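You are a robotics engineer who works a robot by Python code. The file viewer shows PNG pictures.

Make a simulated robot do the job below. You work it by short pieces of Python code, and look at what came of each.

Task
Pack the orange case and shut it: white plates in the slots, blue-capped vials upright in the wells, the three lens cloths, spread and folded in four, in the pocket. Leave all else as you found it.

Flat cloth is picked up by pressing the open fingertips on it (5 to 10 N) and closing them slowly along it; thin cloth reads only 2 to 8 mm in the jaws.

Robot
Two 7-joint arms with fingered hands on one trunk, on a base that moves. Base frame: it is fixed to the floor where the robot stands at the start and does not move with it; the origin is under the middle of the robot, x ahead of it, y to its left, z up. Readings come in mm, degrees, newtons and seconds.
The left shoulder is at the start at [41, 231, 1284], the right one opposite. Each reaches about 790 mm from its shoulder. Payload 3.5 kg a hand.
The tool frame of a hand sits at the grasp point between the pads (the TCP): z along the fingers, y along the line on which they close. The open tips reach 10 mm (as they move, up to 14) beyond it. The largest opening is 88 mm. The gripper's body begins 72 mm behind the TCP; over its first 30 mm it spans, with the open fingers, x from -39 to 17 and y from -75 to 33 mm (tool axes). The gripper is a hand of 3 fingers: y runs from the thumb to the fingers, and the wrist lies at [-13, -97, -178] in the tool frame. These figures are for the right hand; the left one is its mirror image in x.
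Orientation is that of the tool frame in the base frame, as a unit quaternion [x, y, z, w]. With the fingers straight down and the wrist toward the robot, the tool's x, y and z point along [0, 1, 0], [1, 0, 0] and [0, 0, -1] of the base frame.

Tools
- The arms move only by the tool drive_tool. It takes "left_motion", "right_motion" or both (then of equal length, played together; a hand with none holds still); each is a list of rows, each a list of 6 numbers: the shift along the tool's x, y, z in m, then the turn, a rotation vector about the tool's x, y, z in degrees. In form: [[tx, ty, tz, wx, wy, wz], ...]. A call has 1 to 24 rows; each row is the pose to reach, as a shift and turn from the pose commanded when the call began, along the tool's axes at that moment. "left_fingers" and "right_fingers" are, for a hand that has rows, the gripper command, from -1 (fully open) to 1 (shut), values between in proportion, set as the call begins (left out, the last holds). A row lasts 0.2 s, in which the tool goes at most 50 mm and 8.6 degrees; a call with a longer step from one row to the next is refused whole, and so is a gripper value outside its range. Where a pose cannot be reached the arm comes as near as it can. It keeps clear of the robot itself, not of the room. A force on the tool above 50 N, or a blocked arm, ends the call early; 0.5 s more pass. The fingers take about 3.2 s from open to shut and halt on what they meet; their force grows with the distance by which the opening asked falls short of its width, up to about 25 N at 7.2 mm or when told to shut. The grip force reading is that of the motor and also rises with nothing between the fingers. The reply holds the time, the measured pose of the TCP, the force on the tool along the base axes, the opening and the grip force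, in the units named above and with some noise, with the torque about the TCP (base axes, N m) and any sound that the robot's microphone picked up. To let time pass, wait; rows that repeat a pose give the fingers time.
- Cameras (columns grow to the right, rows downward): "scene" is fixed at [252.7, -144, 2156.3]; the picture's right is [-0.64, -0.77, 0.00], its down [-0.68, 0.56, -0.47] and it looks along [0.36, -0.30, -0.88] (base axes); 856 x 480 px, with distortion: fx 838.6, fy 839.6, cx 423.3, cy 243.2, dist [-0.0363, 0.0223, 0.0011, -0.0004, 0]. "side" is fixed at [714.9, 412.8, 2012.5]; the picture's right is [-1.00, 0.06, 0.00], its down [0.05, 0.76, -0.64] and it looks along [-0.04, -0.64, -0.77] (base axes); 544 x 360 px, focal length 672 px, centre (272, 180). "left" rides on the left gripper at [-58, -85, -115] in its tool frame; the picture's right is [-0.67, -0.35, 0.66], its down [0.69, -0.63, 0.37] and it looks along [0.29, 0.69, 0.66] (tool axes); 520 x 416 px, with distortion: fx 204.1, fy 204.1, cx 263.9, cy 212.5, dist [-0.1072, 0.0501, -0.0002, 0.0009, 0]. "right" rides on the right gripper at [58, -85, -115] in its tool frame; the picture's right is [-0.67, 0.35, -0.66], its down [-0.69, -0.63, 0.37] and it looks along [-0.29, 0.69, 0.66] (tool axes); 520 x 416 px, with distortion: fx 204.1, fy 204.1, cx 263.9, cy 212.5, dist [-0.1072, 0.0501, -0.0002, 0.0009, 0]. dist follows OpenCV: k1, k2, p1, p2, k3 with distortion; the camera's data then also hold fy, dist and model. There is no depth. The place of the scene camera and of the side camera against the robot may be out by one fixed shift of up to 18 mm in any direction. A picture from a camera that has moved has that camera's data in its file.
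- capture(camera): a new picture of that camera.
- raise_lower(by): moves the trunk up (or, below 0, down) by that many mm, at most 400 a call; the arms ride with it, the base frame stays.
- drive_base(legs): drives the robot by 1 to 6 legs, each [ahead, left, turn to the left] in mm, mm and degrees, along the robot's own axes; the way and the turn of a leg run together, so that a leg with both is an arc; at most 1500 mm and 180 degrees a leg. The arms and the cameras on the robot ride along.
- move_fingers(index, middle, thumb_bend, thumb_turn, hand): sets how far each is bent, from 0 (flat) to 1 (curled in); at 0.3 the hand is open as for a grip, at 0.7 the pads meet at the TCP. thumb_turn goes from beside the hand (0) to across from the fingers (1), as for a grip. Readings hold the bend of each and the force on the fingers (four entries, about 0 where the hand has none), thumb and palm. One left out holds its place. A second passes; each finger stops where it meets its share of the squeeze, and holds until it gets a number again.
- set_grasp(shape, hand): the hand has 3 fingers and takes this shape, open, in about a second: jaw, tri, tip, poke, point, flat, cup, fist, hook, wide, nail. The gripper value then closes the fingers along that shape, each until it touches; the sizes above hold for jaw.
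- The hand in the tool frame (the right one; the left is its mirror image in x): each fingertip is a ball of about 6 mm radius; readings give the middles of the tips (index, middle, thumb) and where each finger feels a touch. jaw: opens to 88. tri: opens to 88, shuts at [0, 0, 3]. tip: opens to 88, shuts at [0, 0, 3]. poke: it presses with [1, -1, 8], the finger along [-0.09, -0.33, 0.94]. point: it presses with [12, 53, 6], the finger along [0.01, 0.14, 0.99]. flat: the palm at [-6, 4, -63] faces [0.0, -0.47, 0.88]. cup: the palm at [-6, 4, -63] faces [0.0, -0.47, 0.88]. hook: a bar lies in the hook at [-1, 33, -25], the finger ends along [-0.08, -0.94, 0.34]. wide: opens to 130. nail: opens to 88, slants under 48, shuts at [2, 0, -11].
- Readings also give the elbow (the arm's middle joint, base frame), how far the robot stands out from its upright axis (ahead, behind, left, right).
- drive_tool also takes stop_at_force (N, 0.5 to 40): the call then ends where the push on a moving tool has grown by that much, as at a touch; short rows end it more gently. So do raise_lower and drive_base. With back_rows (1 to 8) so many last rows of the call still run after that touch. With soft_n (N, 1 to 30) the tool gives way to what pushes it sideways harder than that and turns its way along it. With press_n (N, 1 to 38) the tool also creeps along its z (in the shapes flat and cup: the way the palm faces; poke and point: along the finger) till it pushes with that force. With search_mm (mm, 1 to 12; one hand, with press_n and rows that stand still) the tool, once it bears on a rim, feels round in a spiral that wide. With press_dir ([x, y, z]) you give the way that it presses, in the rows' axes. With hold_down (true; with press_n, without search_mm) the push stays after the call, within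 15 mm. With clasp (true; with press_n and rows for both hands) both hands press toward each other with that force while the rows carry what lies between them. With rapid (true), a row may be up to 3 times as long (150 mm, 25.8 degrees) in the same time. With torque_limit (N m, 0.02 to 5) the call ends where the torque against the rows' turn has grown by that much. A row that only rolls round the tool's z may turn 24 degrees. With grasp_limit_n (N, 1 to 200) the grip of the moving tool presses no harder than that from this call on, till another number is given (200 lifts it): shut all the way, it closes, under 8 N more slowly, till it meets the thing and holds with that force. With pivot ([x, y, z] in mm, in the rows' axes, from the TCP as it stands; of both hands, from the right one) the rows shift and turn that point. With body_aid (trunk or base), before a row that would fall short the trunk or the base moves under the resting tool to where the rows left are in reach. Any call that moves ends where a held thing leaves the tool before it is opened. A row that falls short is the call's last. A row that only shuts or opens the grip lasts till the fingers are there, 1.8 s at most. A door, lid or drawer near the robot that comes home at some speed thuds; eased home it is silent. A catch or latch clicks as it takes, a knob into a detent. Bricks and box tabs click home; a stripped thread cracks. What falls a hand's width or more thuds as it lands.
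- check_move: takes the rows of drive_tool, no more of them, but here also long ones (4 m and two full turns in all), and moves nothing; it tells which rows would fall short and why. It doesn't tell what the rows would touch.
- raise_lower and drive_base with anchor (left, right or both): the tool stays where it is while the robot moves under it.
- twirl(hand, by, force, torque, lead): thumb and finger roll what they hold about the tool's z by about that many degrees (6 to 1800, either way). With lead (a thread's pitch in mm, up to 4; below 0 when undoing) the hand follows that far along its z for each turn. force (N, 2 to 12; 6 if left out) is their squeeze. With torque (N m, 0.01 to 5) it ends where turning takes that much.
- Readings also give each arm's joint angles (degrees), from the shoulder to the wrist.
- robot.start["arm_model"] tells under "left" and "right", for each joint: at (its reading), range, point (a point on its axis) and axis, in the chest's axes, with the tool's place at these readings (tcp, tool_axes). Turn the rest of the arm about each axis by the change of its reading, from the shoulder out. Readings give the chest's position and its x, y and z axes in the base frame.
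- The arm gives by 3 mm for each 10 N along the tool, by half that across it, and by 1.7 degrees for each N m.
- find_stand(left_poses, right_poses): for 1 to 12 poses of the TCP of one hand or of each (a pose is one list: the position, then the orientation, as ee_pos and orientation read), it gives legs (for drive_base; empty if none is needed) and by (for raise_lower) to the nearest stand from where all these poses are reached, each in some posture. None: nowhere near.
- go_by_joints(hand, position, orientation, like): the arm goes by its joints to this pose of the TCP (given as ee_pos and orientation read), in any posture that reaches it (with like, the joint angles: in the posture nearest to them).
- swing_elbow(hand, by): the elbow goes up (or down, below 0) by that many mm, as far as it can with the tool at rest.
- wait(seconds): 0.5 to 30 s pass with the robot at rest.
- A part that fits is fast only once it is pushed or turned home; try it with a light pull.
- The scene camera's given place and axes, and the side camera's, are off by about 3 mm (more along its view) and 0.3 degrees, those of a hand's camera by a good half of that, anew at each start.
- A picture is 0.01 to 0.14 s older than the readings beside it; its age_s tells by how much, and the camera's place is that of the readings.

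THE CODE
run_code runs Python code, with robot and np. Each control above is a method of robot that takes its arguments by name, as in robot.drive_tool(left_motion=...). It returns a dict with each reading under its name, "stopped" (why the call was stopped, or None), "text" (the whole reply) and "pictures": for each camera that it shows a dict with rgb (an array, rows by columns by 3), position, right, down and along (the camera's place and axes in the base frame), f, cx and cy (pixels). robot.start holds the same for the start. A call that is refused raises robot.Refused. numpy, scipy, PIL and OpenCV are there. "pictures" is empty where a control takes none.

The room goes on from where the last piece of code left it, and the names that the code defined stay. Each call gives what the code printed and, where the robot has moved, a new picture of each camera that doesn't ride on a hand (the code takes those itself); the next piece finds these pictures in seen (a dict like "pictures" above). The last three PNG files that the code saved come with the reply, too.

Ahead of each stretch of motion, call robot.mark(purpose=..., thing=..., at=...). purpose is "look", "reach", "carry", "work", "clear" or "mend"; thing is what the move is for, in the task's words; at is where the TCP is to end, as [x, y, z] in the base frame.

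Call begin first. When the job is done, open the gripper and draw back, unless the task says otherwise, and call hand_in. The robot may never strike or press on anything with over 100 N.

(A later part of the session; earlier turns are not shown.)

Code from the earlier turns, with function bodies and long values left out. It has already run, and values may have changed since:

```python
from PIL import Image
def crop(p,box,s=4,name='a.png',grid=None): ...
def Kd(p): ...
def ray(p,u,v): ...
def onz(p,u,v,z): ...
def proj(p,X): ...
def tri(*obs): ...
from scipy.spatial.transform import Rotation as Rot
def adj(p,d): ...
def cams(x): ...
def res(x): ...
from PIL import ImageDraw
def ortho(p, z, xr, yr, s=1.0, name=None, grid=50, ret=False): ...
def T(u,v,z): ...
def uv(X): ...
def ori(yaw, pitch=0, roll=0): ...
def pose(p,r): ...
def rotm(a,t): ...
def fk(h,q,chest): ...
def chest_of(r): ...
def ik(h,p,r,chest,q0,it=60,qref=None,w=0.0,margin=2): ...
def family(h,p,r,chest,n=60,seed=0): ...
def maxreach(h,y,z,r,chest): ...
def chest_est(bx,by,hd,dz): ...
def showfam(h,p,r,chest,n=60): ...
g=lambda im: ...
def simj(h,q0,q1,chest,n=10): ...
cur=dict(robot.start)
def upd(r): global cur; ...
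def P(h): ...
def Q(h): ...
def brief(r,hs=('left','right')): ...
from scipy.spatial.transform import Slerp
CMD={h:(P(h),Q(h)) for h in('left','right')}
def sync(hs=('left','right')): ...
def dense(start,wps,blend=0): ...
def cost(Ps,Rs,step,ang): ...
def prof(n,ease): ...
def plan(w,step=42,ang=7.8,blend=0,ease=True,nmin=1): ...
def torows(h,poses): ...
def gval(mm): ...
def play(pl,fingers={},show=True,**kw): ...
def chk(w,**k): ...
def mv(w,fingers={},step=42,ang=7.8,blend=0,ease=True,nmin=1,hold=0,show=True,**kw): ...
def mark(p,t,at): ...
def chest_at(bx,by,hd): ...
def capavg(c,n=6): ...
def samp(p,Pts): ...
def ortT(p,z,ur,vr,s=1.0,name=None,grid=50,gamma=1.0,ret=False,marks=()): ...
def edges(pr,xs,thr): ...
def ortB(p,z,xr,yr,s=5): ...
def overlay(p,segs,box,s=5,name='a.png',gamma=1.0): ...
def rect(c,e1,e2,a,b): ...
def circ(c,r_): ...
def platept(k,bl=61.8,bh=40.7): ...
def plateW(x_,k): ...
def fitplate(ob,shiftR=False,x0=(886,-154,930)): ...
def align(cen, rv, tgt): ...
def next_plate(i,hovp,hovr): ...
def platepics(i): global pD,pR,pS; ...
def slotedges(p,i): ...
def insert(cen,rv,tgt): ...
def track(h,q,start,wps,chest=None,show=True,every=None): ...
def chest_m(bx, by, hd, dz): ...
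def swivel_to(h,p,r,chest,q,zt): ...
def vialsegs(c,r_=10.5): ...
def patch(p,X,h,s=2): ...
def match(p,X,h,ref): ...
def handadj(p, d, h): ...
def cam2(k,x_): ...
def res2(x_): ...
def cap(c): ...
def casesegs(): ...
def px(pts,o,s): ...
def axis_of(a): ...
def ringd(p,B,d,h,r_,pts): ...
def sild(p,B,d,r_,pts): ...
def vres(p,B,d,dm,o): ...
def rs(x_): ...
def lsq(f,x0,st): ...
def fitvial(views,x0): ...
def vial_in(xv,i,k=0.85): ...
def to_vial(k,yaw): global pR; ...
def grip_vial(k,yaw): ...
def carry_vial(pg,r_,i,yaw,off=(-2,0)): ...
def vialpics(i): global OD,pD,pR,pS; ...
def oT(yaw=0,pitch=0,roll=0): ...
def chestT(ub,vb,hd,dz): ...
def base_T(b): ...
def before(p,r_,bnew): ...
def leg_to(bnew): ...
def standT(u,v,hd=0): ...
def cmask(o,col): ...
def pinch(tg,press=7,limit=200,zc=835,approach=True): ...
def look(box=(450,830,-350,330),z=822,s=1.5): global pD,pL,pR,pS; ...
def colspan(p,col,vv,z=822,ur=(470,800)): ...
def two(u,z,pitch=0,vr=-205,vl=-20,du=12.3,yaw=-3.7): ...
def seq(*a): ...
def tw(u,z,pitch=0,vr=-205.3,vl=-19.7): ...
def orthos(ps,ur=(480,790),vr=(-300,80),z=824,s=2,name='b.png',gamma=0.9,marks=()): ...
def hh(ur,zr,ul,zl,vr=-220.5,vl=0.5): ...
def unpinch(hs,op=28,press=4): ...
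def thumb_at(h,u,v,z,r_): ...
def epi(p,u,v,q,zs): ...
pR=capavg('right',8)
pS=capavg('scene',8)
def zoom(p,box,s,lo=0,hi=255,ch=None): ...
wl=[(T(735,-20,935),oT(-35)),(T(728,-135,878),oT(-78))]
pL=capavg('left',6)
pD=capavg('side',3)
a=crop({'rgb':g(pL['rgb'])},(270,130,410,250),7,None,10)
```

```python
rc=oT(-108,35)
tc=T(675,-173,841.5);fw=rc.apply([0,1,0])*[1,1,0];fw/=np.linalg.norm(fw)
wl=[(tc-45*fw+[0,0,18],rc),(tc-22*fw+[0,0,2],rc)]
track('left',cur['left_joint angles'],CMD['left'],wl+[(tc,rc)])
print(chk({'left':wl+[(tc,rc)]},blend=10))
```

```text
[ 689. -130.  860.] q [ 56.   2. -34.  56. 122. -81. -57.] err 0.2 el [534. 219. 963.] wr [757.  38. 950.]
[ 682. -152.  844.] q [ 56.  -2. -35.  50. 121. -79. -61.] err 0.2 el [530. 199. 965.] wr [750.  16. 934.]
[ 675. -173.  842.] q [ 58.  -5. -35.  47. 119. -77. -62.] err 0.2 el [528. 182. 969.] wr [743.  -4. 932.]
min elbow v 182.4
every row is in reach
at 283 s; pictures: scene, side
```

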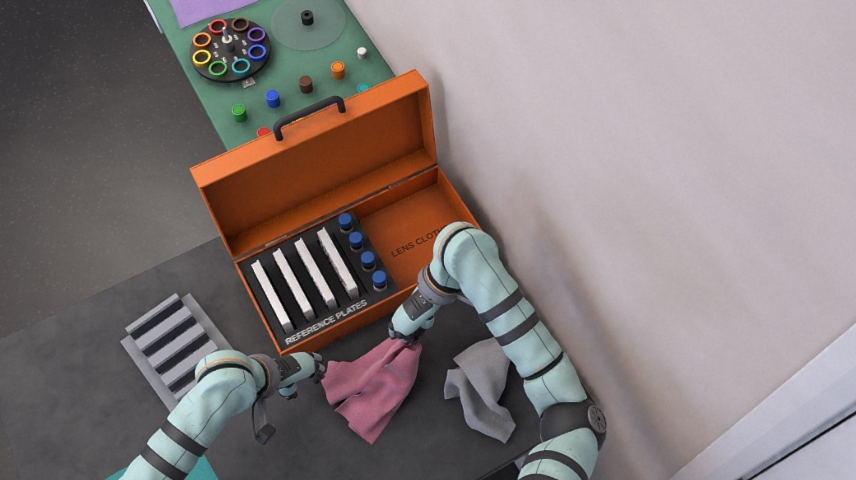

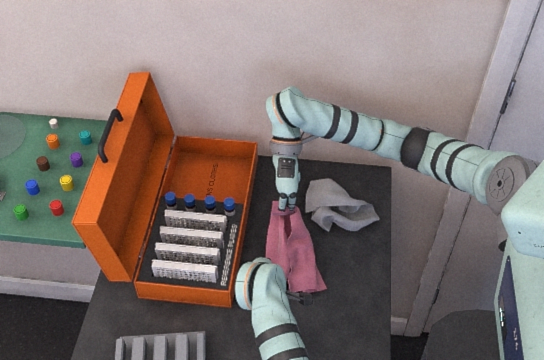

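```python
mark('mend','pink lens cloth',tc)
r=mv({'left':wl},blend=12,step=25,show=False)
r=mv({'left':[(tc,rc)]},step=9,stop_at_force=8)
pL=capavg('left',4);pR=capavg('right',4);pS=capavg('scene',3)
im=Image.new('RGB',(1700,900));im.paste(zoom({'rgb':g(pL['rgb'])},(220,180,370,330),6),(0,0));im.paste(zoom({'rgb':g(pR['rgb'])},(190,130,290,242),8),(900,0));im.save('a.png')
```

```text
t=286.9 stopped=None
 left [636.3, -287.8, 841.2] uv=[ 676.6 -172.9  841.2] yaw,roll,pitch=[-118.     0.1   34.9] F=[1.8, -0.7, 1.9] gap=29.6 gf=0.1 ff=[0.1, 0.0, 0.1, 0.0, 0.3, 0.0]
    q=[59.5, -1.8, -41.8, 48.4, 125.5, -72.3, -64.2] elbow_uv=[535. 193. 976.]
  * left joints allow a turn about the tool's z of: [20.0, -40.0]
at 287 s; pictures: scene, side, a.png
```

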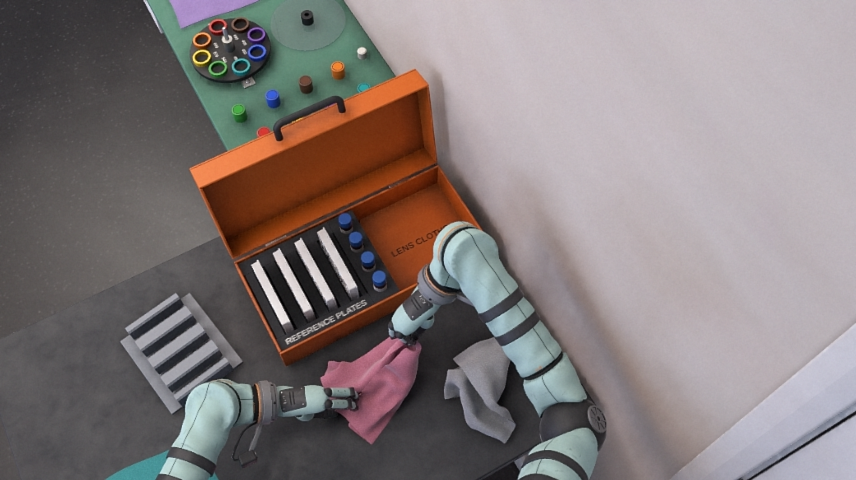

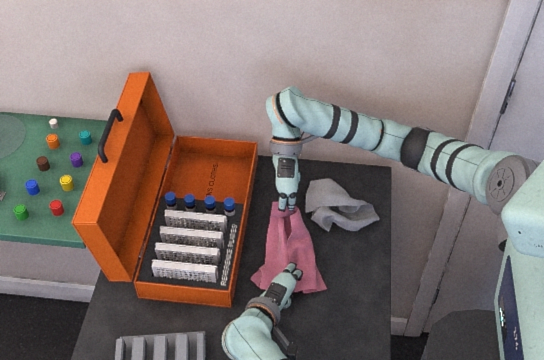

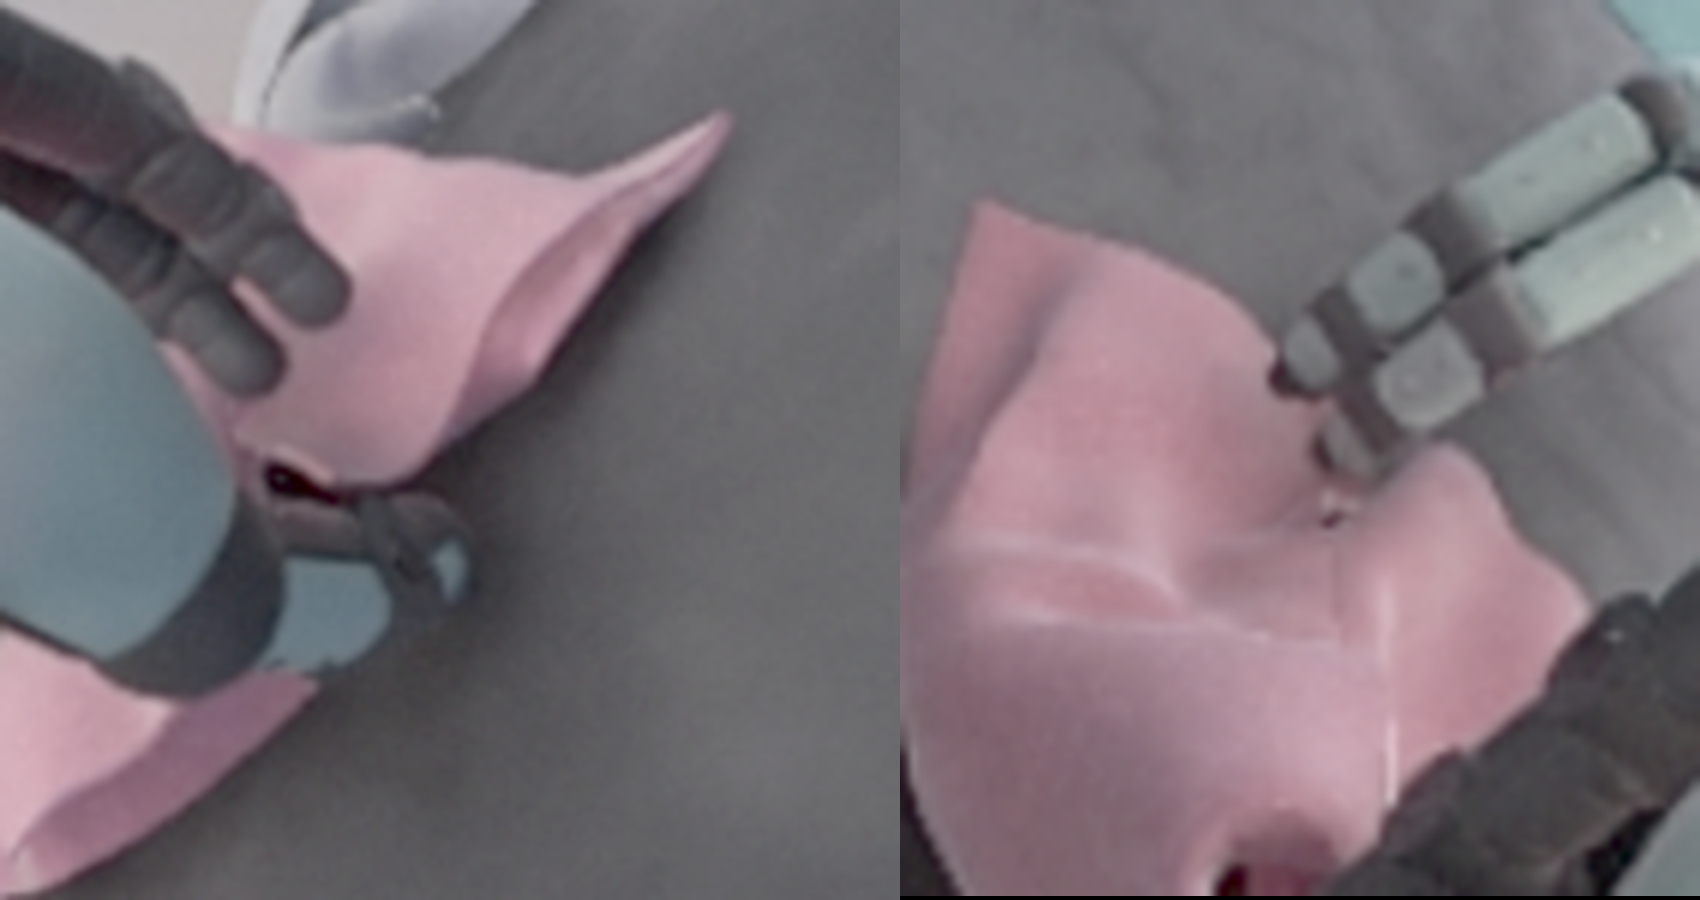

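```python
Rl=Q('left');tips=[P('left')+Rl.apply(t) for t in cur['left_fingertips']]
print([uv(t) for t in tips])
pts=[T(680.4,-161.2,837.9),T(692.5,-157.4,836.7),P('left')]+tips
im=crop({'rgb':g(pL['rgb'])},(230,210,330,310),9,None,10);d=ImageDraw.Draw(im)
for X,c in zip(pts,['red','blue','yellow','white','white','white']):
    a=(proj(pL,X)-[230,210]+.5)*9;a=np.ravel(a);d.ellipse([a[0]-5,a[1]-5,a[0]+5,a[1]+5],outline=c,width=2)
im.save('a.png')
```

```text
[array([ 666.1, -188.4,  849.8]), array([ 679.4, -193.3,  850.2]), array([ 681.6, -158.4,  828.6])]
at 287 s; pictures: a.png
```

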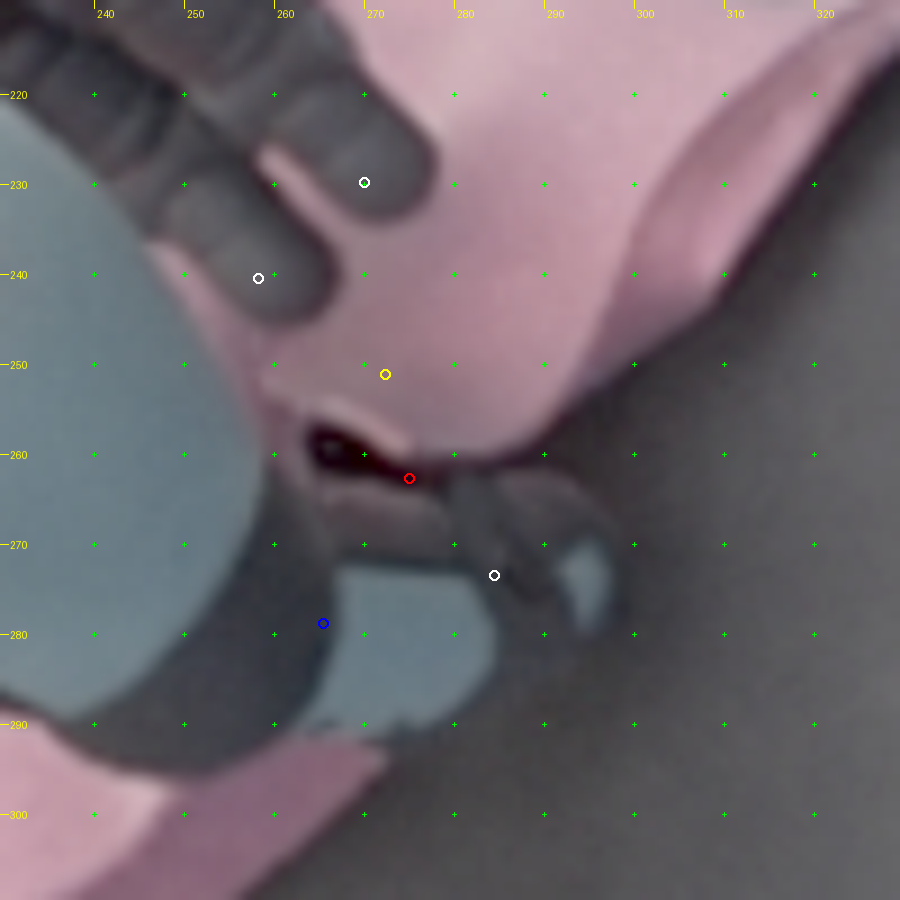

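```python
r=play({'left':[(tc+3*fw,rc)]*7},{'left':1.0});print(r['left_fingertips'])
mark('mend','pink lens cloth',T(672,-135,900))
r=mv({'left':[(T(674,-160,865),rc),(T(672,-135,905),oT(-100,28))]},blend=10,step=22)
look()
```

```text
t=288.7 stopped=None
 left [635.1, -290.8, 841.5] uv=[ 675.9 -176.1  841.5] yaw,roll,pitch=[-118.     0.1   34.9] F=[1.1, 0.8, 0.2] gap=0.0 gf=24.3 ff=[0.0, 0.0, 0.1, 0.1, 0.0, 0.0]
    q=[59.7, -2.3, -41.8, 47.9, 125.4, -72.1, -64.3] elbow_uv=[535. 191. 977.]
  * left_mean force: [1.24, 0.73, 0.24]
  * right_mean force: [-1.55, 1.17, -1.03]
  * left joints allow a turn about the tool's z of: [20.0, -40.0]
[[-5.6, -0.3, 2.8], [9.6, -0.9, 4.1], [1.3, -3.9, 4.3]]
t=290.2 stopped=None
 left [639.5, -249.1, 905.6] uv=[ 673.  -134.3  905.6] yaw,roll,pitch=[-109.9    0.2   27.9] F=[2.4, -1.7, -0.2] gap=0.0 gf=25.4 ff=[0.0, 0.0, 0.0, 0.1, 0.1, 0.1]
    q=[60.7, 14.6, -50.2, 79.5, 112.0, -59.3, -35.9] elbow_uv=[557. 272. 990.]
  * left joints allow a turn about the tool's z of: [80.0, -120.0]
at 290 s; pictures: scene, side, a.png
```

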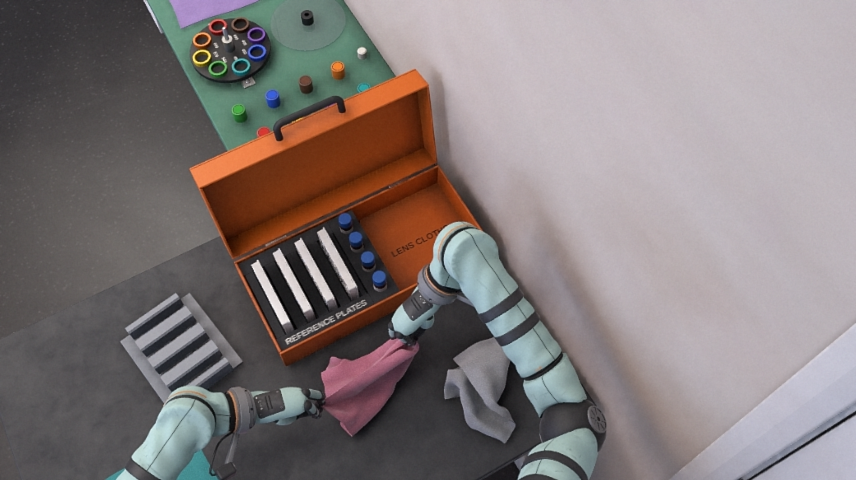

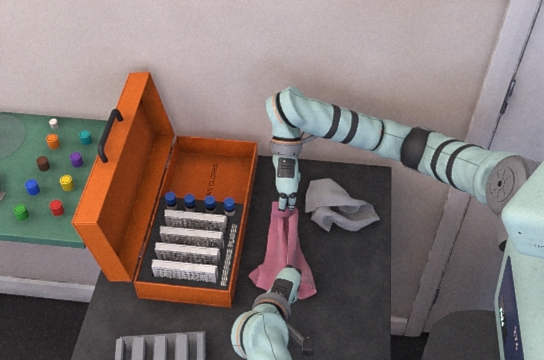

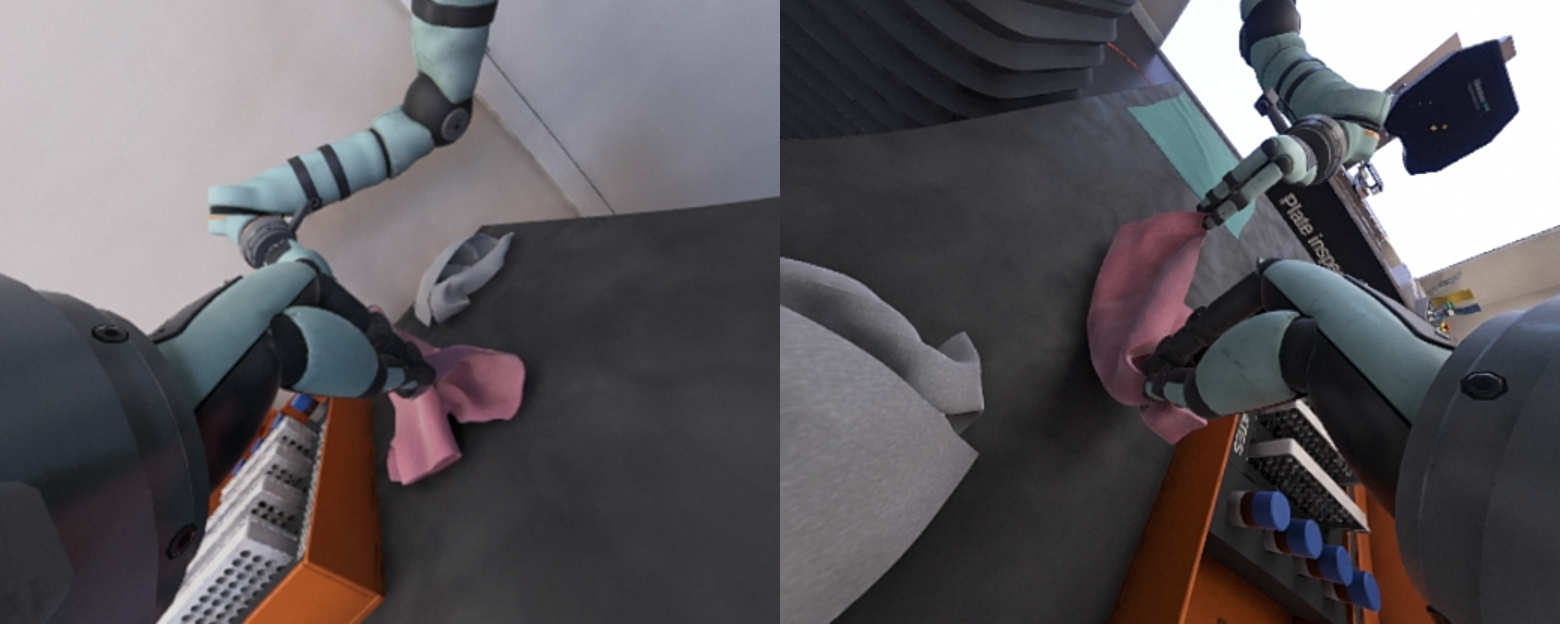

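```python
mark('mend','pink lens cloth',T(720,-140,1100))
wl=[(T(690,-100,980),oT(-90,20)),(T(735,-50,1100),oT(-70,10))]
wr=[(T(705,-282,990),oT(65)),(T(735,-240,1100),oT(15))]
track('left',cur['left_joint angles'],CMD['left'],wl);track('right',cur['right_joint angles'],CMD['right'],wr)
print(chk({'left':wl,'right':wr},blend=30))
```

```text
[ 690. -100.  980.] q [ 72.  25. -53.  92. 103. -59.  -8.] err 0.1 el [ 590.  309. 1055.] wr [ 703.   52. 1114.]
[ 735.  -50. 1100.] q [ 91.  36. -55.  93. 105. -71.  26.] err 0.0 el [ 607.  330. 1175.] wr [ 704.   73. 1258.]
min elbow v 269.2
[ 705. -282.  990.] q [  34.   55.    4.  103.  127. -117.    5.] err 0.1 el [ 440. -441. 1017.] wr [ 676. -375. 1168.]
[ 735. -240. 1100.] q [  56.   68.  -14.  115.  109. -113.   69.] err 0.1 el [ 481. -452. 1119.] wr [ 645. -277. 1278.]
min elbow v -454.3
every row is in reach
at 290 s; pictures: scene, side
```

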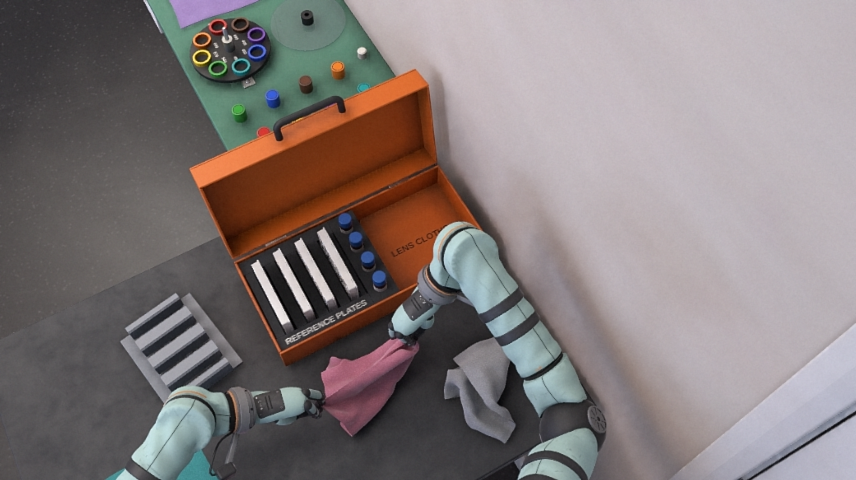

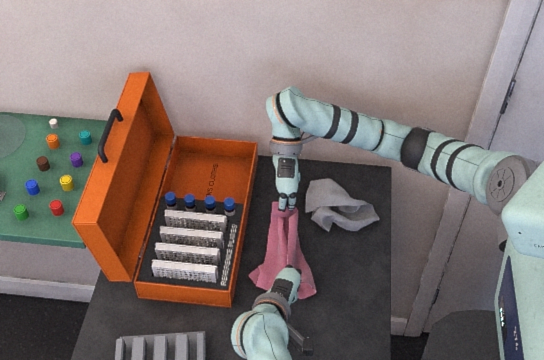

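```python
def plan2(keys,step=35,ang=7.5,smooth=0.25,ease=True):
    # keys: list of {h:(p,R)}; both hands share one parameter
    hs=list(keys[0]);K=[{h:CMD[h] for h in hs}]+keys
    seg=[max(max(np.linalg.norm(b[h][0]-a[h][0])/step,np.degrees((b[h][1]*a[h][1].inv()).magnitude())/ang) for h in hs)+1e-6 for a,b in zip(K[:-1],K[1:])]
    c=np.r_[0,np.cumsum(seg)];n=1
    while prof(n,ease)[1]<c[-1]-1e-6:n+=1
    s=prof(n,ease)[0]*c[-1];out={}
    for h in hs:
        Ps=np.array([k[h][0] for k in K]);sl=Slerp(c,Rot.concatenate([k[h][1] for k in K]));o=[]
        for a in s:
            w=min(smooth*4,a,c[-1]-a);aa=np.clip(a+np.linspace(-w,w,7),0,c[-1])
            o.append((np.array([np.interp(aa,c,Ps[:,k]).mean() for k in range(3)]),sl(aa).mean()))
        out[h]=o
    return out
def chk2(pl):
    n=len(next(iter(pl.values())));idx=np.unique(np.linspace(0,n-1,min(n,24)).round().astype(int))
    t=robot.check_move(**{h+'_motion':torows(h,[pl[h][i] for i in idx]) for h in pl})['text']
    s='\n'.join(l for l in t.split('\n') if 'fingertips at the last' not in l)
    if len(pl)==2: s+=' sep '+str([int(np.linalg.norm(a[0]-b[0])) for a,b in zip(pl['left'],pl['right'])])
    return s
keys=[{'left':(T(690,-90,980),oT(-90,20)),'right':(T(705,-274,985),oT(62))},{'left':(T(735,-28,1100),oT(-70,10)),'right':(T(735,-220,1100),oT(15))}]
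pl=plan2(keys);t=chk2(pl);print(t)
if 'every row' in t:
    r=play(pl)
    look()
    im=Image.new('RGB',(1500,800));im.paste(zoom({'rgb':g(pS['rgb'])},(160,280,400,480),3.4),(0,0));im.paste(zoom({'rgb':g(pD['rgb'])},(190,170,360,360),4),(820,0));im.save('b.png')
```

```text
every row is in reach sep [183, 183, 183, 184, 185, 186, 187, 188, 189, 190, 191, 192]
t=293.0 stopped=None
 left [720.3, -155.1, 1100.7] uv=[ 736.3  -27.7 1100.7] yaw,roll,pitch=[-80.1   0.   10.1] F=[3.4, -2.2, -0.1] gap=0.0 gf=25.2 ff=[0.0, 0.0, 0.0, 0.1, 0.1, 0.0]
    q=[90.6, 40.5, -54.7, 96.2, 107.6, -70.1, 24.1] elbow_uv=[ 599.  352. 1179.]
 right [685.5, -343.9, 1097.5] uv=[ 734.8 -219.6 1097.5] yaw,roll,pitch=[ 4.9 -0.4 -0.3] F=[-0.3, 0.6, -0.8] gap=0.0 gf=25.7 ff=[0.0, 0.0, 0.0, 0.1, 0.0, 0.0]
    q=[58.6, 66.3, -17.0, 116.6, 108.8, -115.5, 73.6] elbow_uv=[ 492. -443. 1121.]
  * left joints allow a turn about the tool's z of: [80.0, -140.0]
  * right joints allow a turn about the tool's z of: [70.0, -90.0]
at 294 s; pictures: scene, side, a.png, b.png
```

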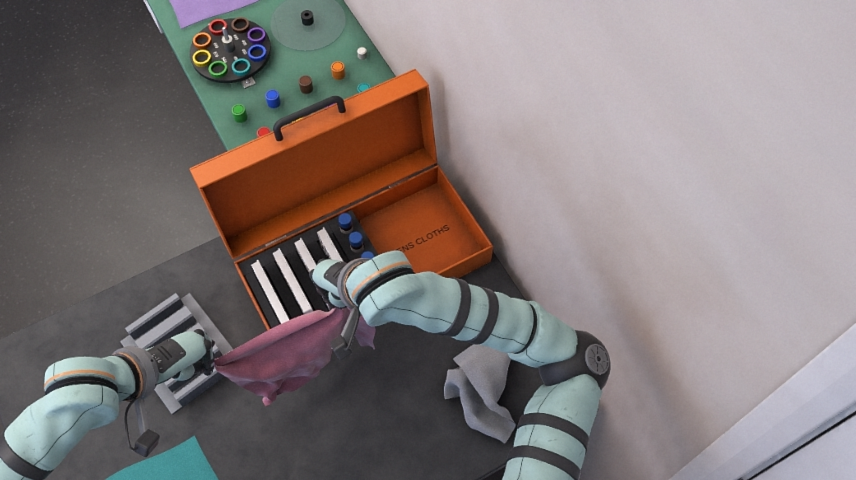

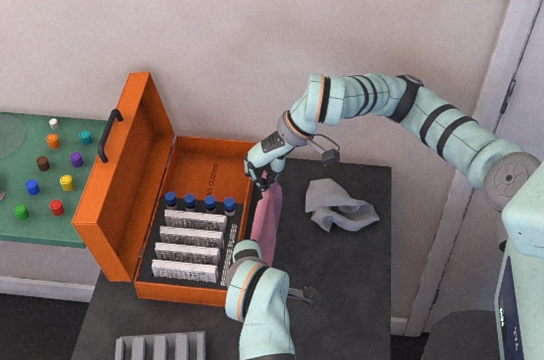

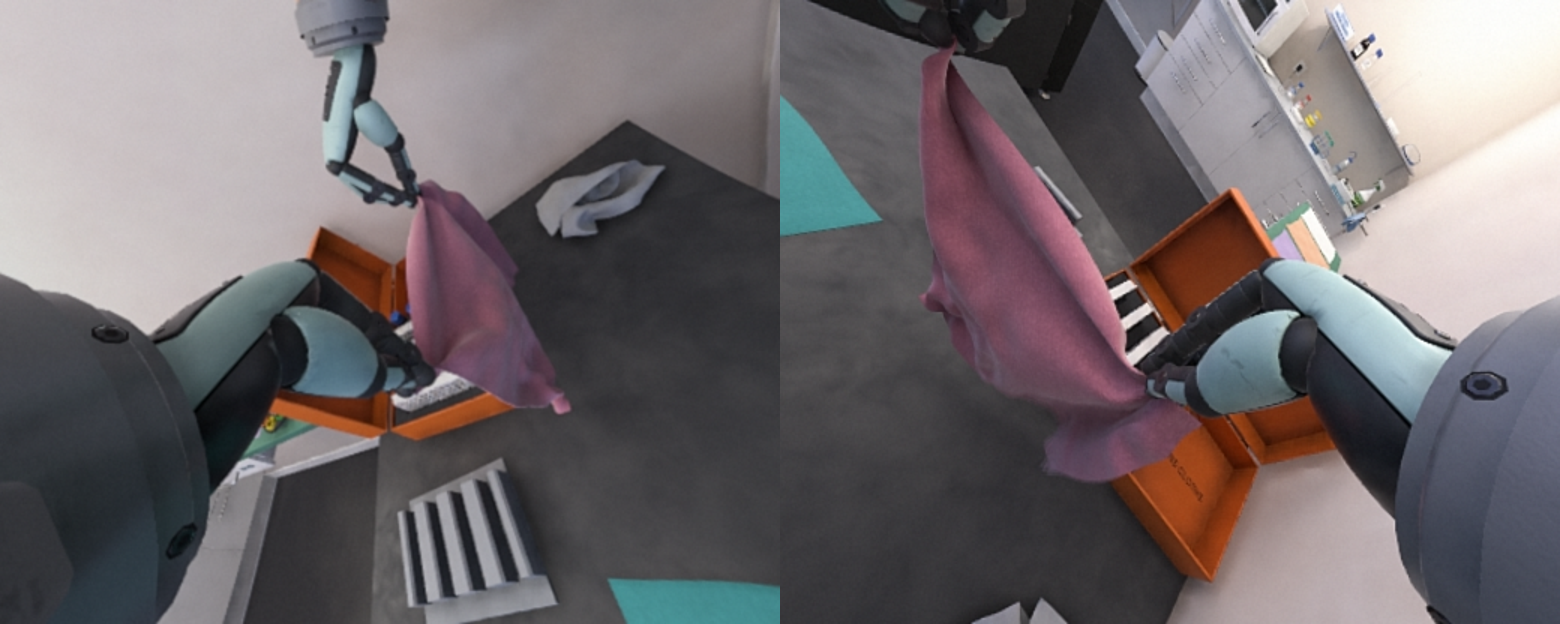

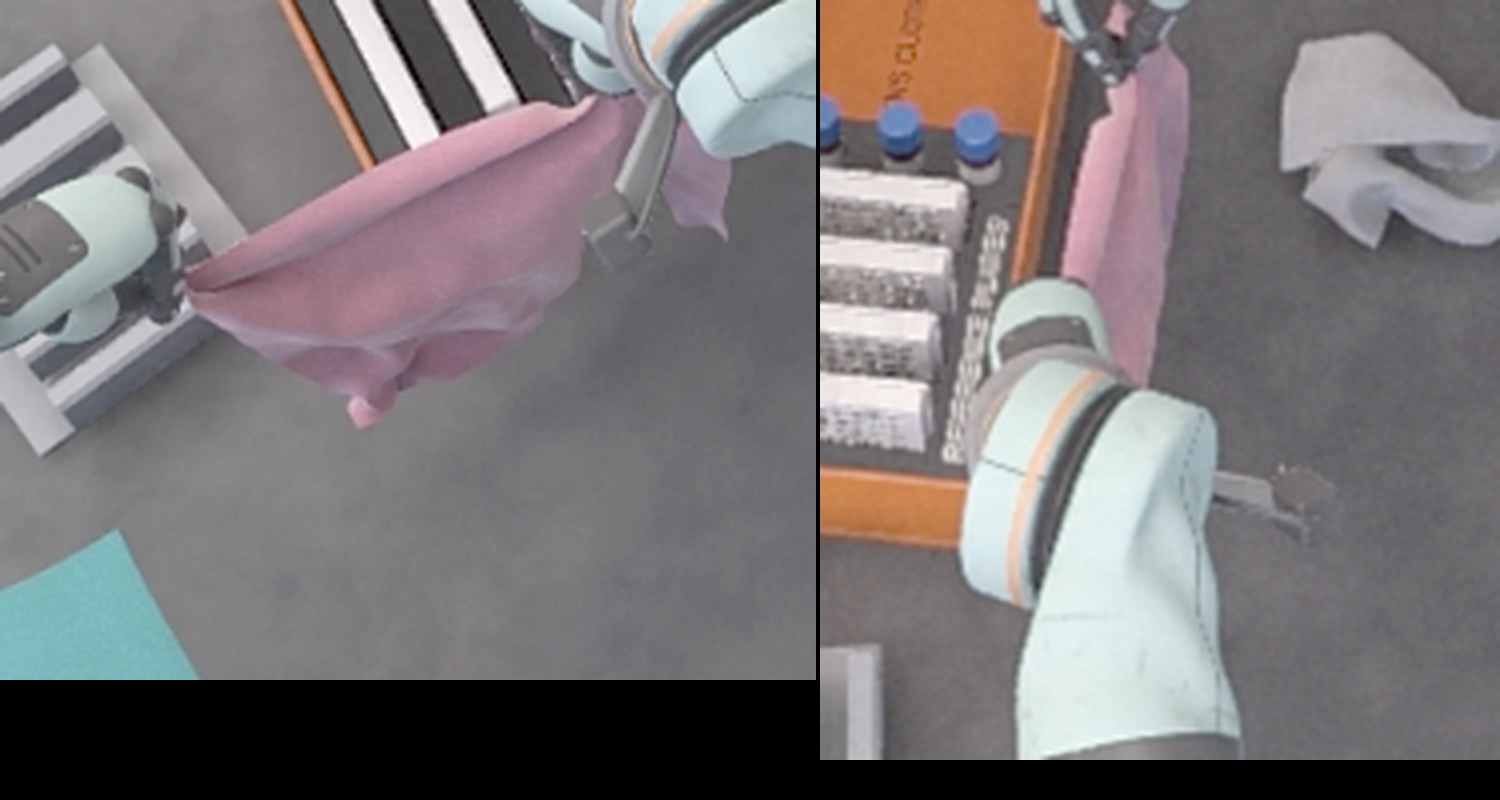

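```python
pR=capavg('right',8);pS=capavg('scene',8);pL=capavg('left',8)
im=Image.new('RGB',(1800,1500))
im.paste(zoom(pL,(260,110,400,290),5,20,200),(0,0));im.paste(zoom(pR,(70,130,250,330),4.5,10,170),(720,0));im.paste(zoom(pS,(205,295,390,415),5,20,200),(0,900));im.save('a.png')
for n,o in dict(knob=[(pL,376,272),(pS,266.5,404.5),(pR,93,200)],c2=[(pL,344,184),(pS,374,350.5),(pR,176,312)]).items():
    X,e=tri(*o);print(n,uv(X),e)
```

```text
knob [722.7 -72.2 895.1] [1.0, 0.9, 0.6]
c2 [ 720.7 -259.2  898.7] [2.0, 3.6, 2.6]
at 295 s; pictures: a.png
```

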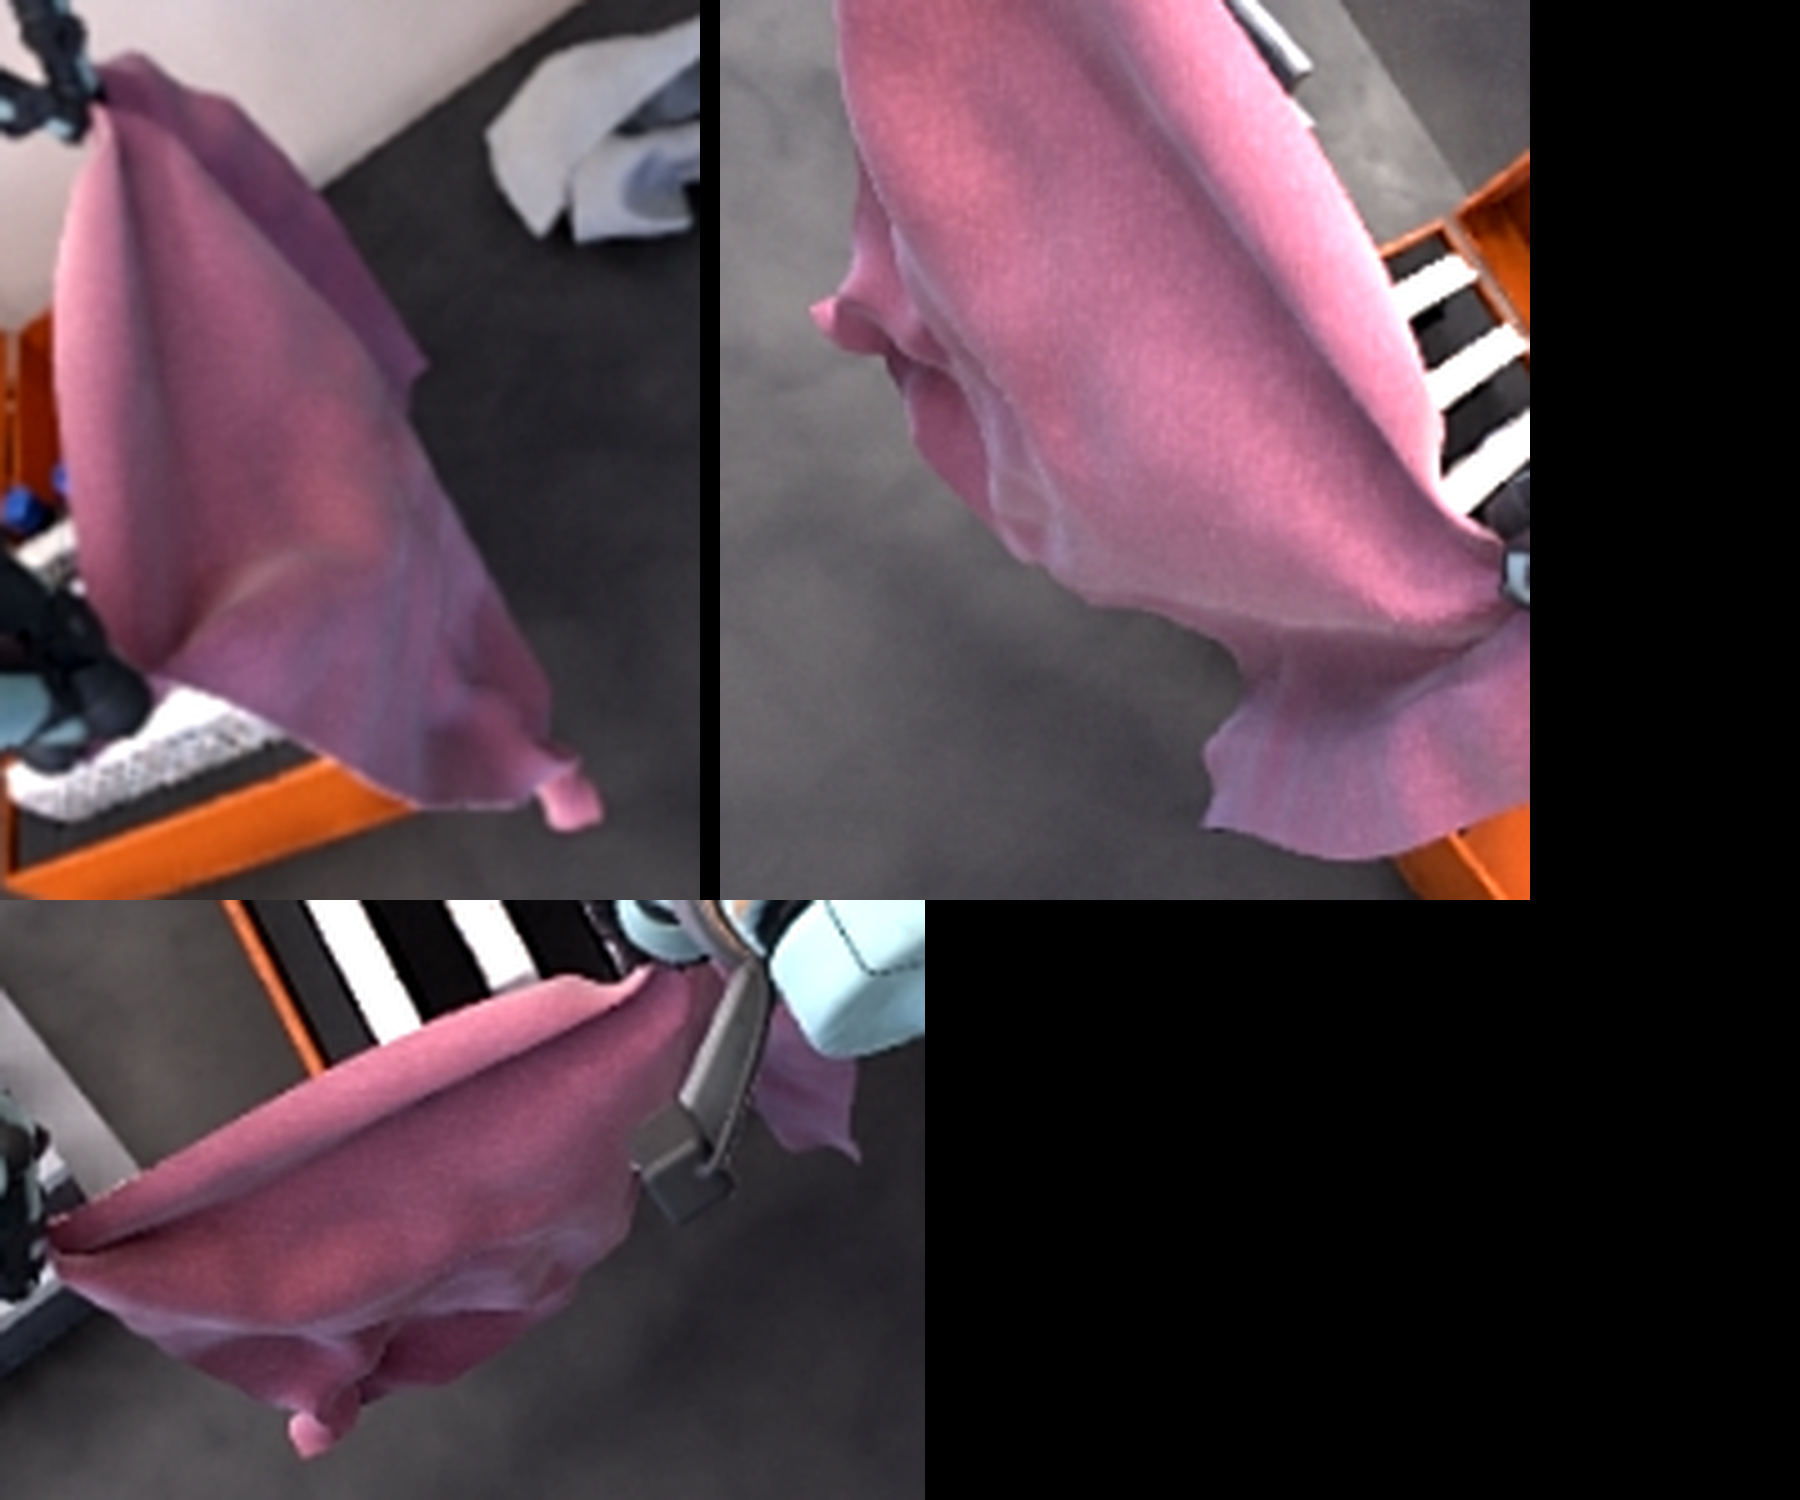

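```python
mark('mend','pink lens cloth',T(600,-125,925))
r=upd(robot.drive_base(legs=[[-88,0,0]],anchor='both'));brief(r);sync(['left','right']);print(r['robot x, y, heading'])
rl=oT(-65,5);rr=oT(10)
def both(u,z,vl=-22,vr=-226,dul=0): return {'left':(T(u+dul,vl,z),rl),'right':(T(u,vr,z),rr)}
keys=[both(765,1055,dul=8),both(700,985,dul=12),both(590,925,dul=14)]
for h in ('left','right'): track(h,cur[h+'_joint angles'],CMD[h],[k[h] for k in keys])
pl=plan2(keys,step=30);print(chk2(pl))
```

```text
t=297.8 stopped=None
 left [721.9, -155.8, 1099.6] uv=[ 738.   -28.1 1099.6] yaw,roll,pitch=[-80.1   0.   10.1] F=[2.6, -0.2, -0.3] gap=0.0 gf=24.9 ff=[0.0, 0.1, 0.0, 0.1, 0.0, 0.0]
    q=[92.7, 31.3, -52.0, 69.6, 114.5, -74.0, 4.9] elbow_uv=[ 523.  304. 1174.]
 right [687.2, -344.2, 1096.9] uv=[ 736.5 -219.6 1096.9] yaw,roll,pitch=[ 5.2 -0.2 -0.3] F=[-0.4, 2.7, -1.0] gap=0.0 gf=24.6 ff=[0.0, 0.1, 0.0, 0.0, 0.0, 0.1]
    q=[66.8, 54.7, -20.4, 95.1, 99.1, -114.2, 60.0] elbow_uv=[ 454. -395. 1112.]
[154.7, 0.5, -9.9]
[ 773.  -22. 1055.] q [ 93.  25. -55.  57. 112. -74.   2.] err 0.1 el [ 529.  274. 1165.] wr [ 737.   85. 1224.]
[712. -22. 985.] q [ 84.  32. -60.  81.  99. -65.  15.] err 0.0 el [ 520.  324. 1122.] wr [ 676.   85. 1154.]
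[604. -22. 925.] q [ 75.  38. -66. 107.  78. -62.  38.] err 0.0 el [ 501.  364. 1085.] wr [ 568.   85. 1094.]
min elbow v 273.8
[ 765. -226. 1055.] q [  64.   50.  -21.   90.   88. -108.   57.] err 0.0 el [ 460. -382. 1086.] wr [ 672. -255. 1233.]
[ 700. -226.  985.] q [  47.   54.  -19.  109.   84. -104.   63.] err 0.0 el [ 405. -418. 1040.] wr [ 607. -255. 1163.]
[ 590. -226.  925.] q [  24.   60.  -14.  132.   76. -100.   71.] err 0.1 el [ 314. -457. 1010.] wr [ 497. -255. 1103.]
min elbow v -456.8
every row is in reach sep [195, 200, 203, 204, 204, 204, 204, 204, 204, 204, 204]
at 298 s; pictures: scene, side
```

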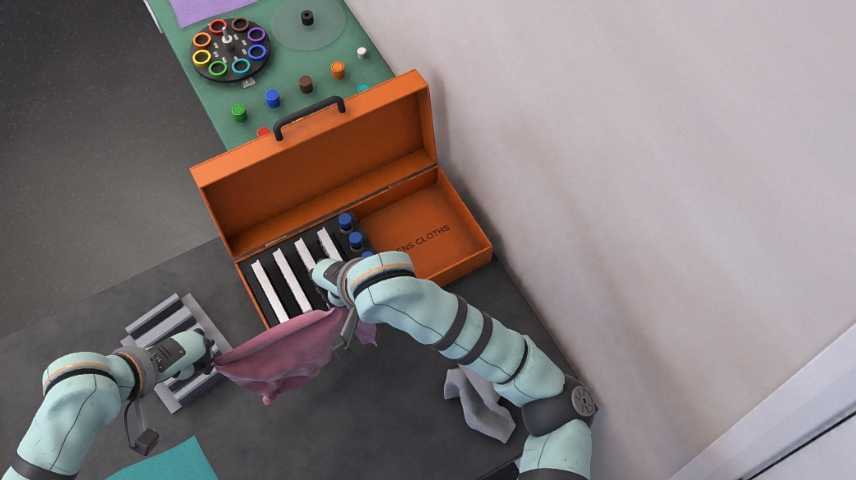

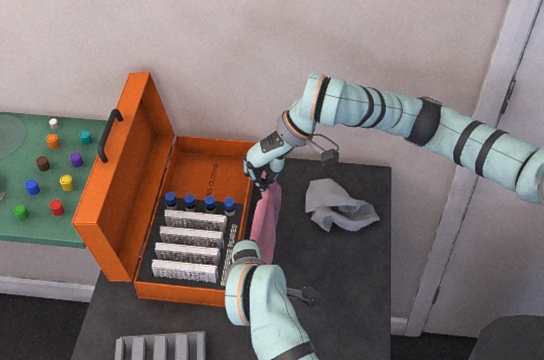

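```python
def both(u,z,vl=0,vr=-204,dul=0,pr=0): return {'left':(T(u+dul,vl,z),rl),'right':(T(u,vr,z),oT(10,pr))}
keys=[both(765,1050,dul=8),both(700,980,dul=12,pr=-4),both(590,922,dul=14,pr=-12)]
track('right',cur['right_joint angles'],CMD['right'],[k['right'] for k in keys])
pl=plan2(keys,step=28);t=chk2(pl);print(t)
if 'every row' in t:
    r=play(pl)
    look()
    orthos([pL,pR,pS,pD],(560,820),(-290,50),824,2.5)
```

```text
[ 765. -204. 1050.] q [  64.   48.  -23.   91.   87. -108.   60.] err 0.0 el [ 466. -372. 1084.] wr [ 672. -233. 1228.]
[ 700. -204.  980.] q [  51.   52.  -24.  106.   87. -108.   68.] err 0.0 el [ 423. -404. 1046.] wr [ 619. -231. 1164.]
[ 590. -204.  922.] q [  38.   60.  -25.  126.   91. -111.   81.] err 0.0 el [ 366. -443. 1033.] wr [ 535. -226. 1116.]
min elbow v -442.9
every row is in reach sep [194, 199, 202, 204, 204, 204, 204, 204, 204, 204, 204, 204]
t=300.8 stopped=None
 left [593.5, -104.7, 922.6] uv=[602.7  -0.  922.6] yaw,roll,pitch=[-75.    0.1   5.1] F=[1.7, -4.5, 0.3] gap=0.0 gf=24.9 ff=[0.0, 0.0, 0.0, 0.0, 0.0, 0.1]
    q=[71.1, 41.1, -63.6, 110.3, 79.0, -63.3, 35.9] elbow_uv=[ 487.  384. 1078.]
 right [544.7, -301.6, 921.7] uv=[ 588.8 -202.4  921.7] yaw,roll,pitch=[ -0.3   0.4 -11.8] F=[2.4, 5.6, -0.7] gap=0.0 gf=25.0 ff=[0.0, 0.1, 0.1, 0.0, 0.1, 0.1]
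    q=[38.6, 60.2, -26.1, 126.0, 90.9, -110.6, 81.6] elbow_uv=[ 364. -445. 1036.]
  * left joints allow a turn about the tool's z of: [260.0, -90.0]
  * right joints allow a turn about the tool's z of: [60.0, -110.0]
at 301 s; pictures: scene, side, a.png, b.png
```

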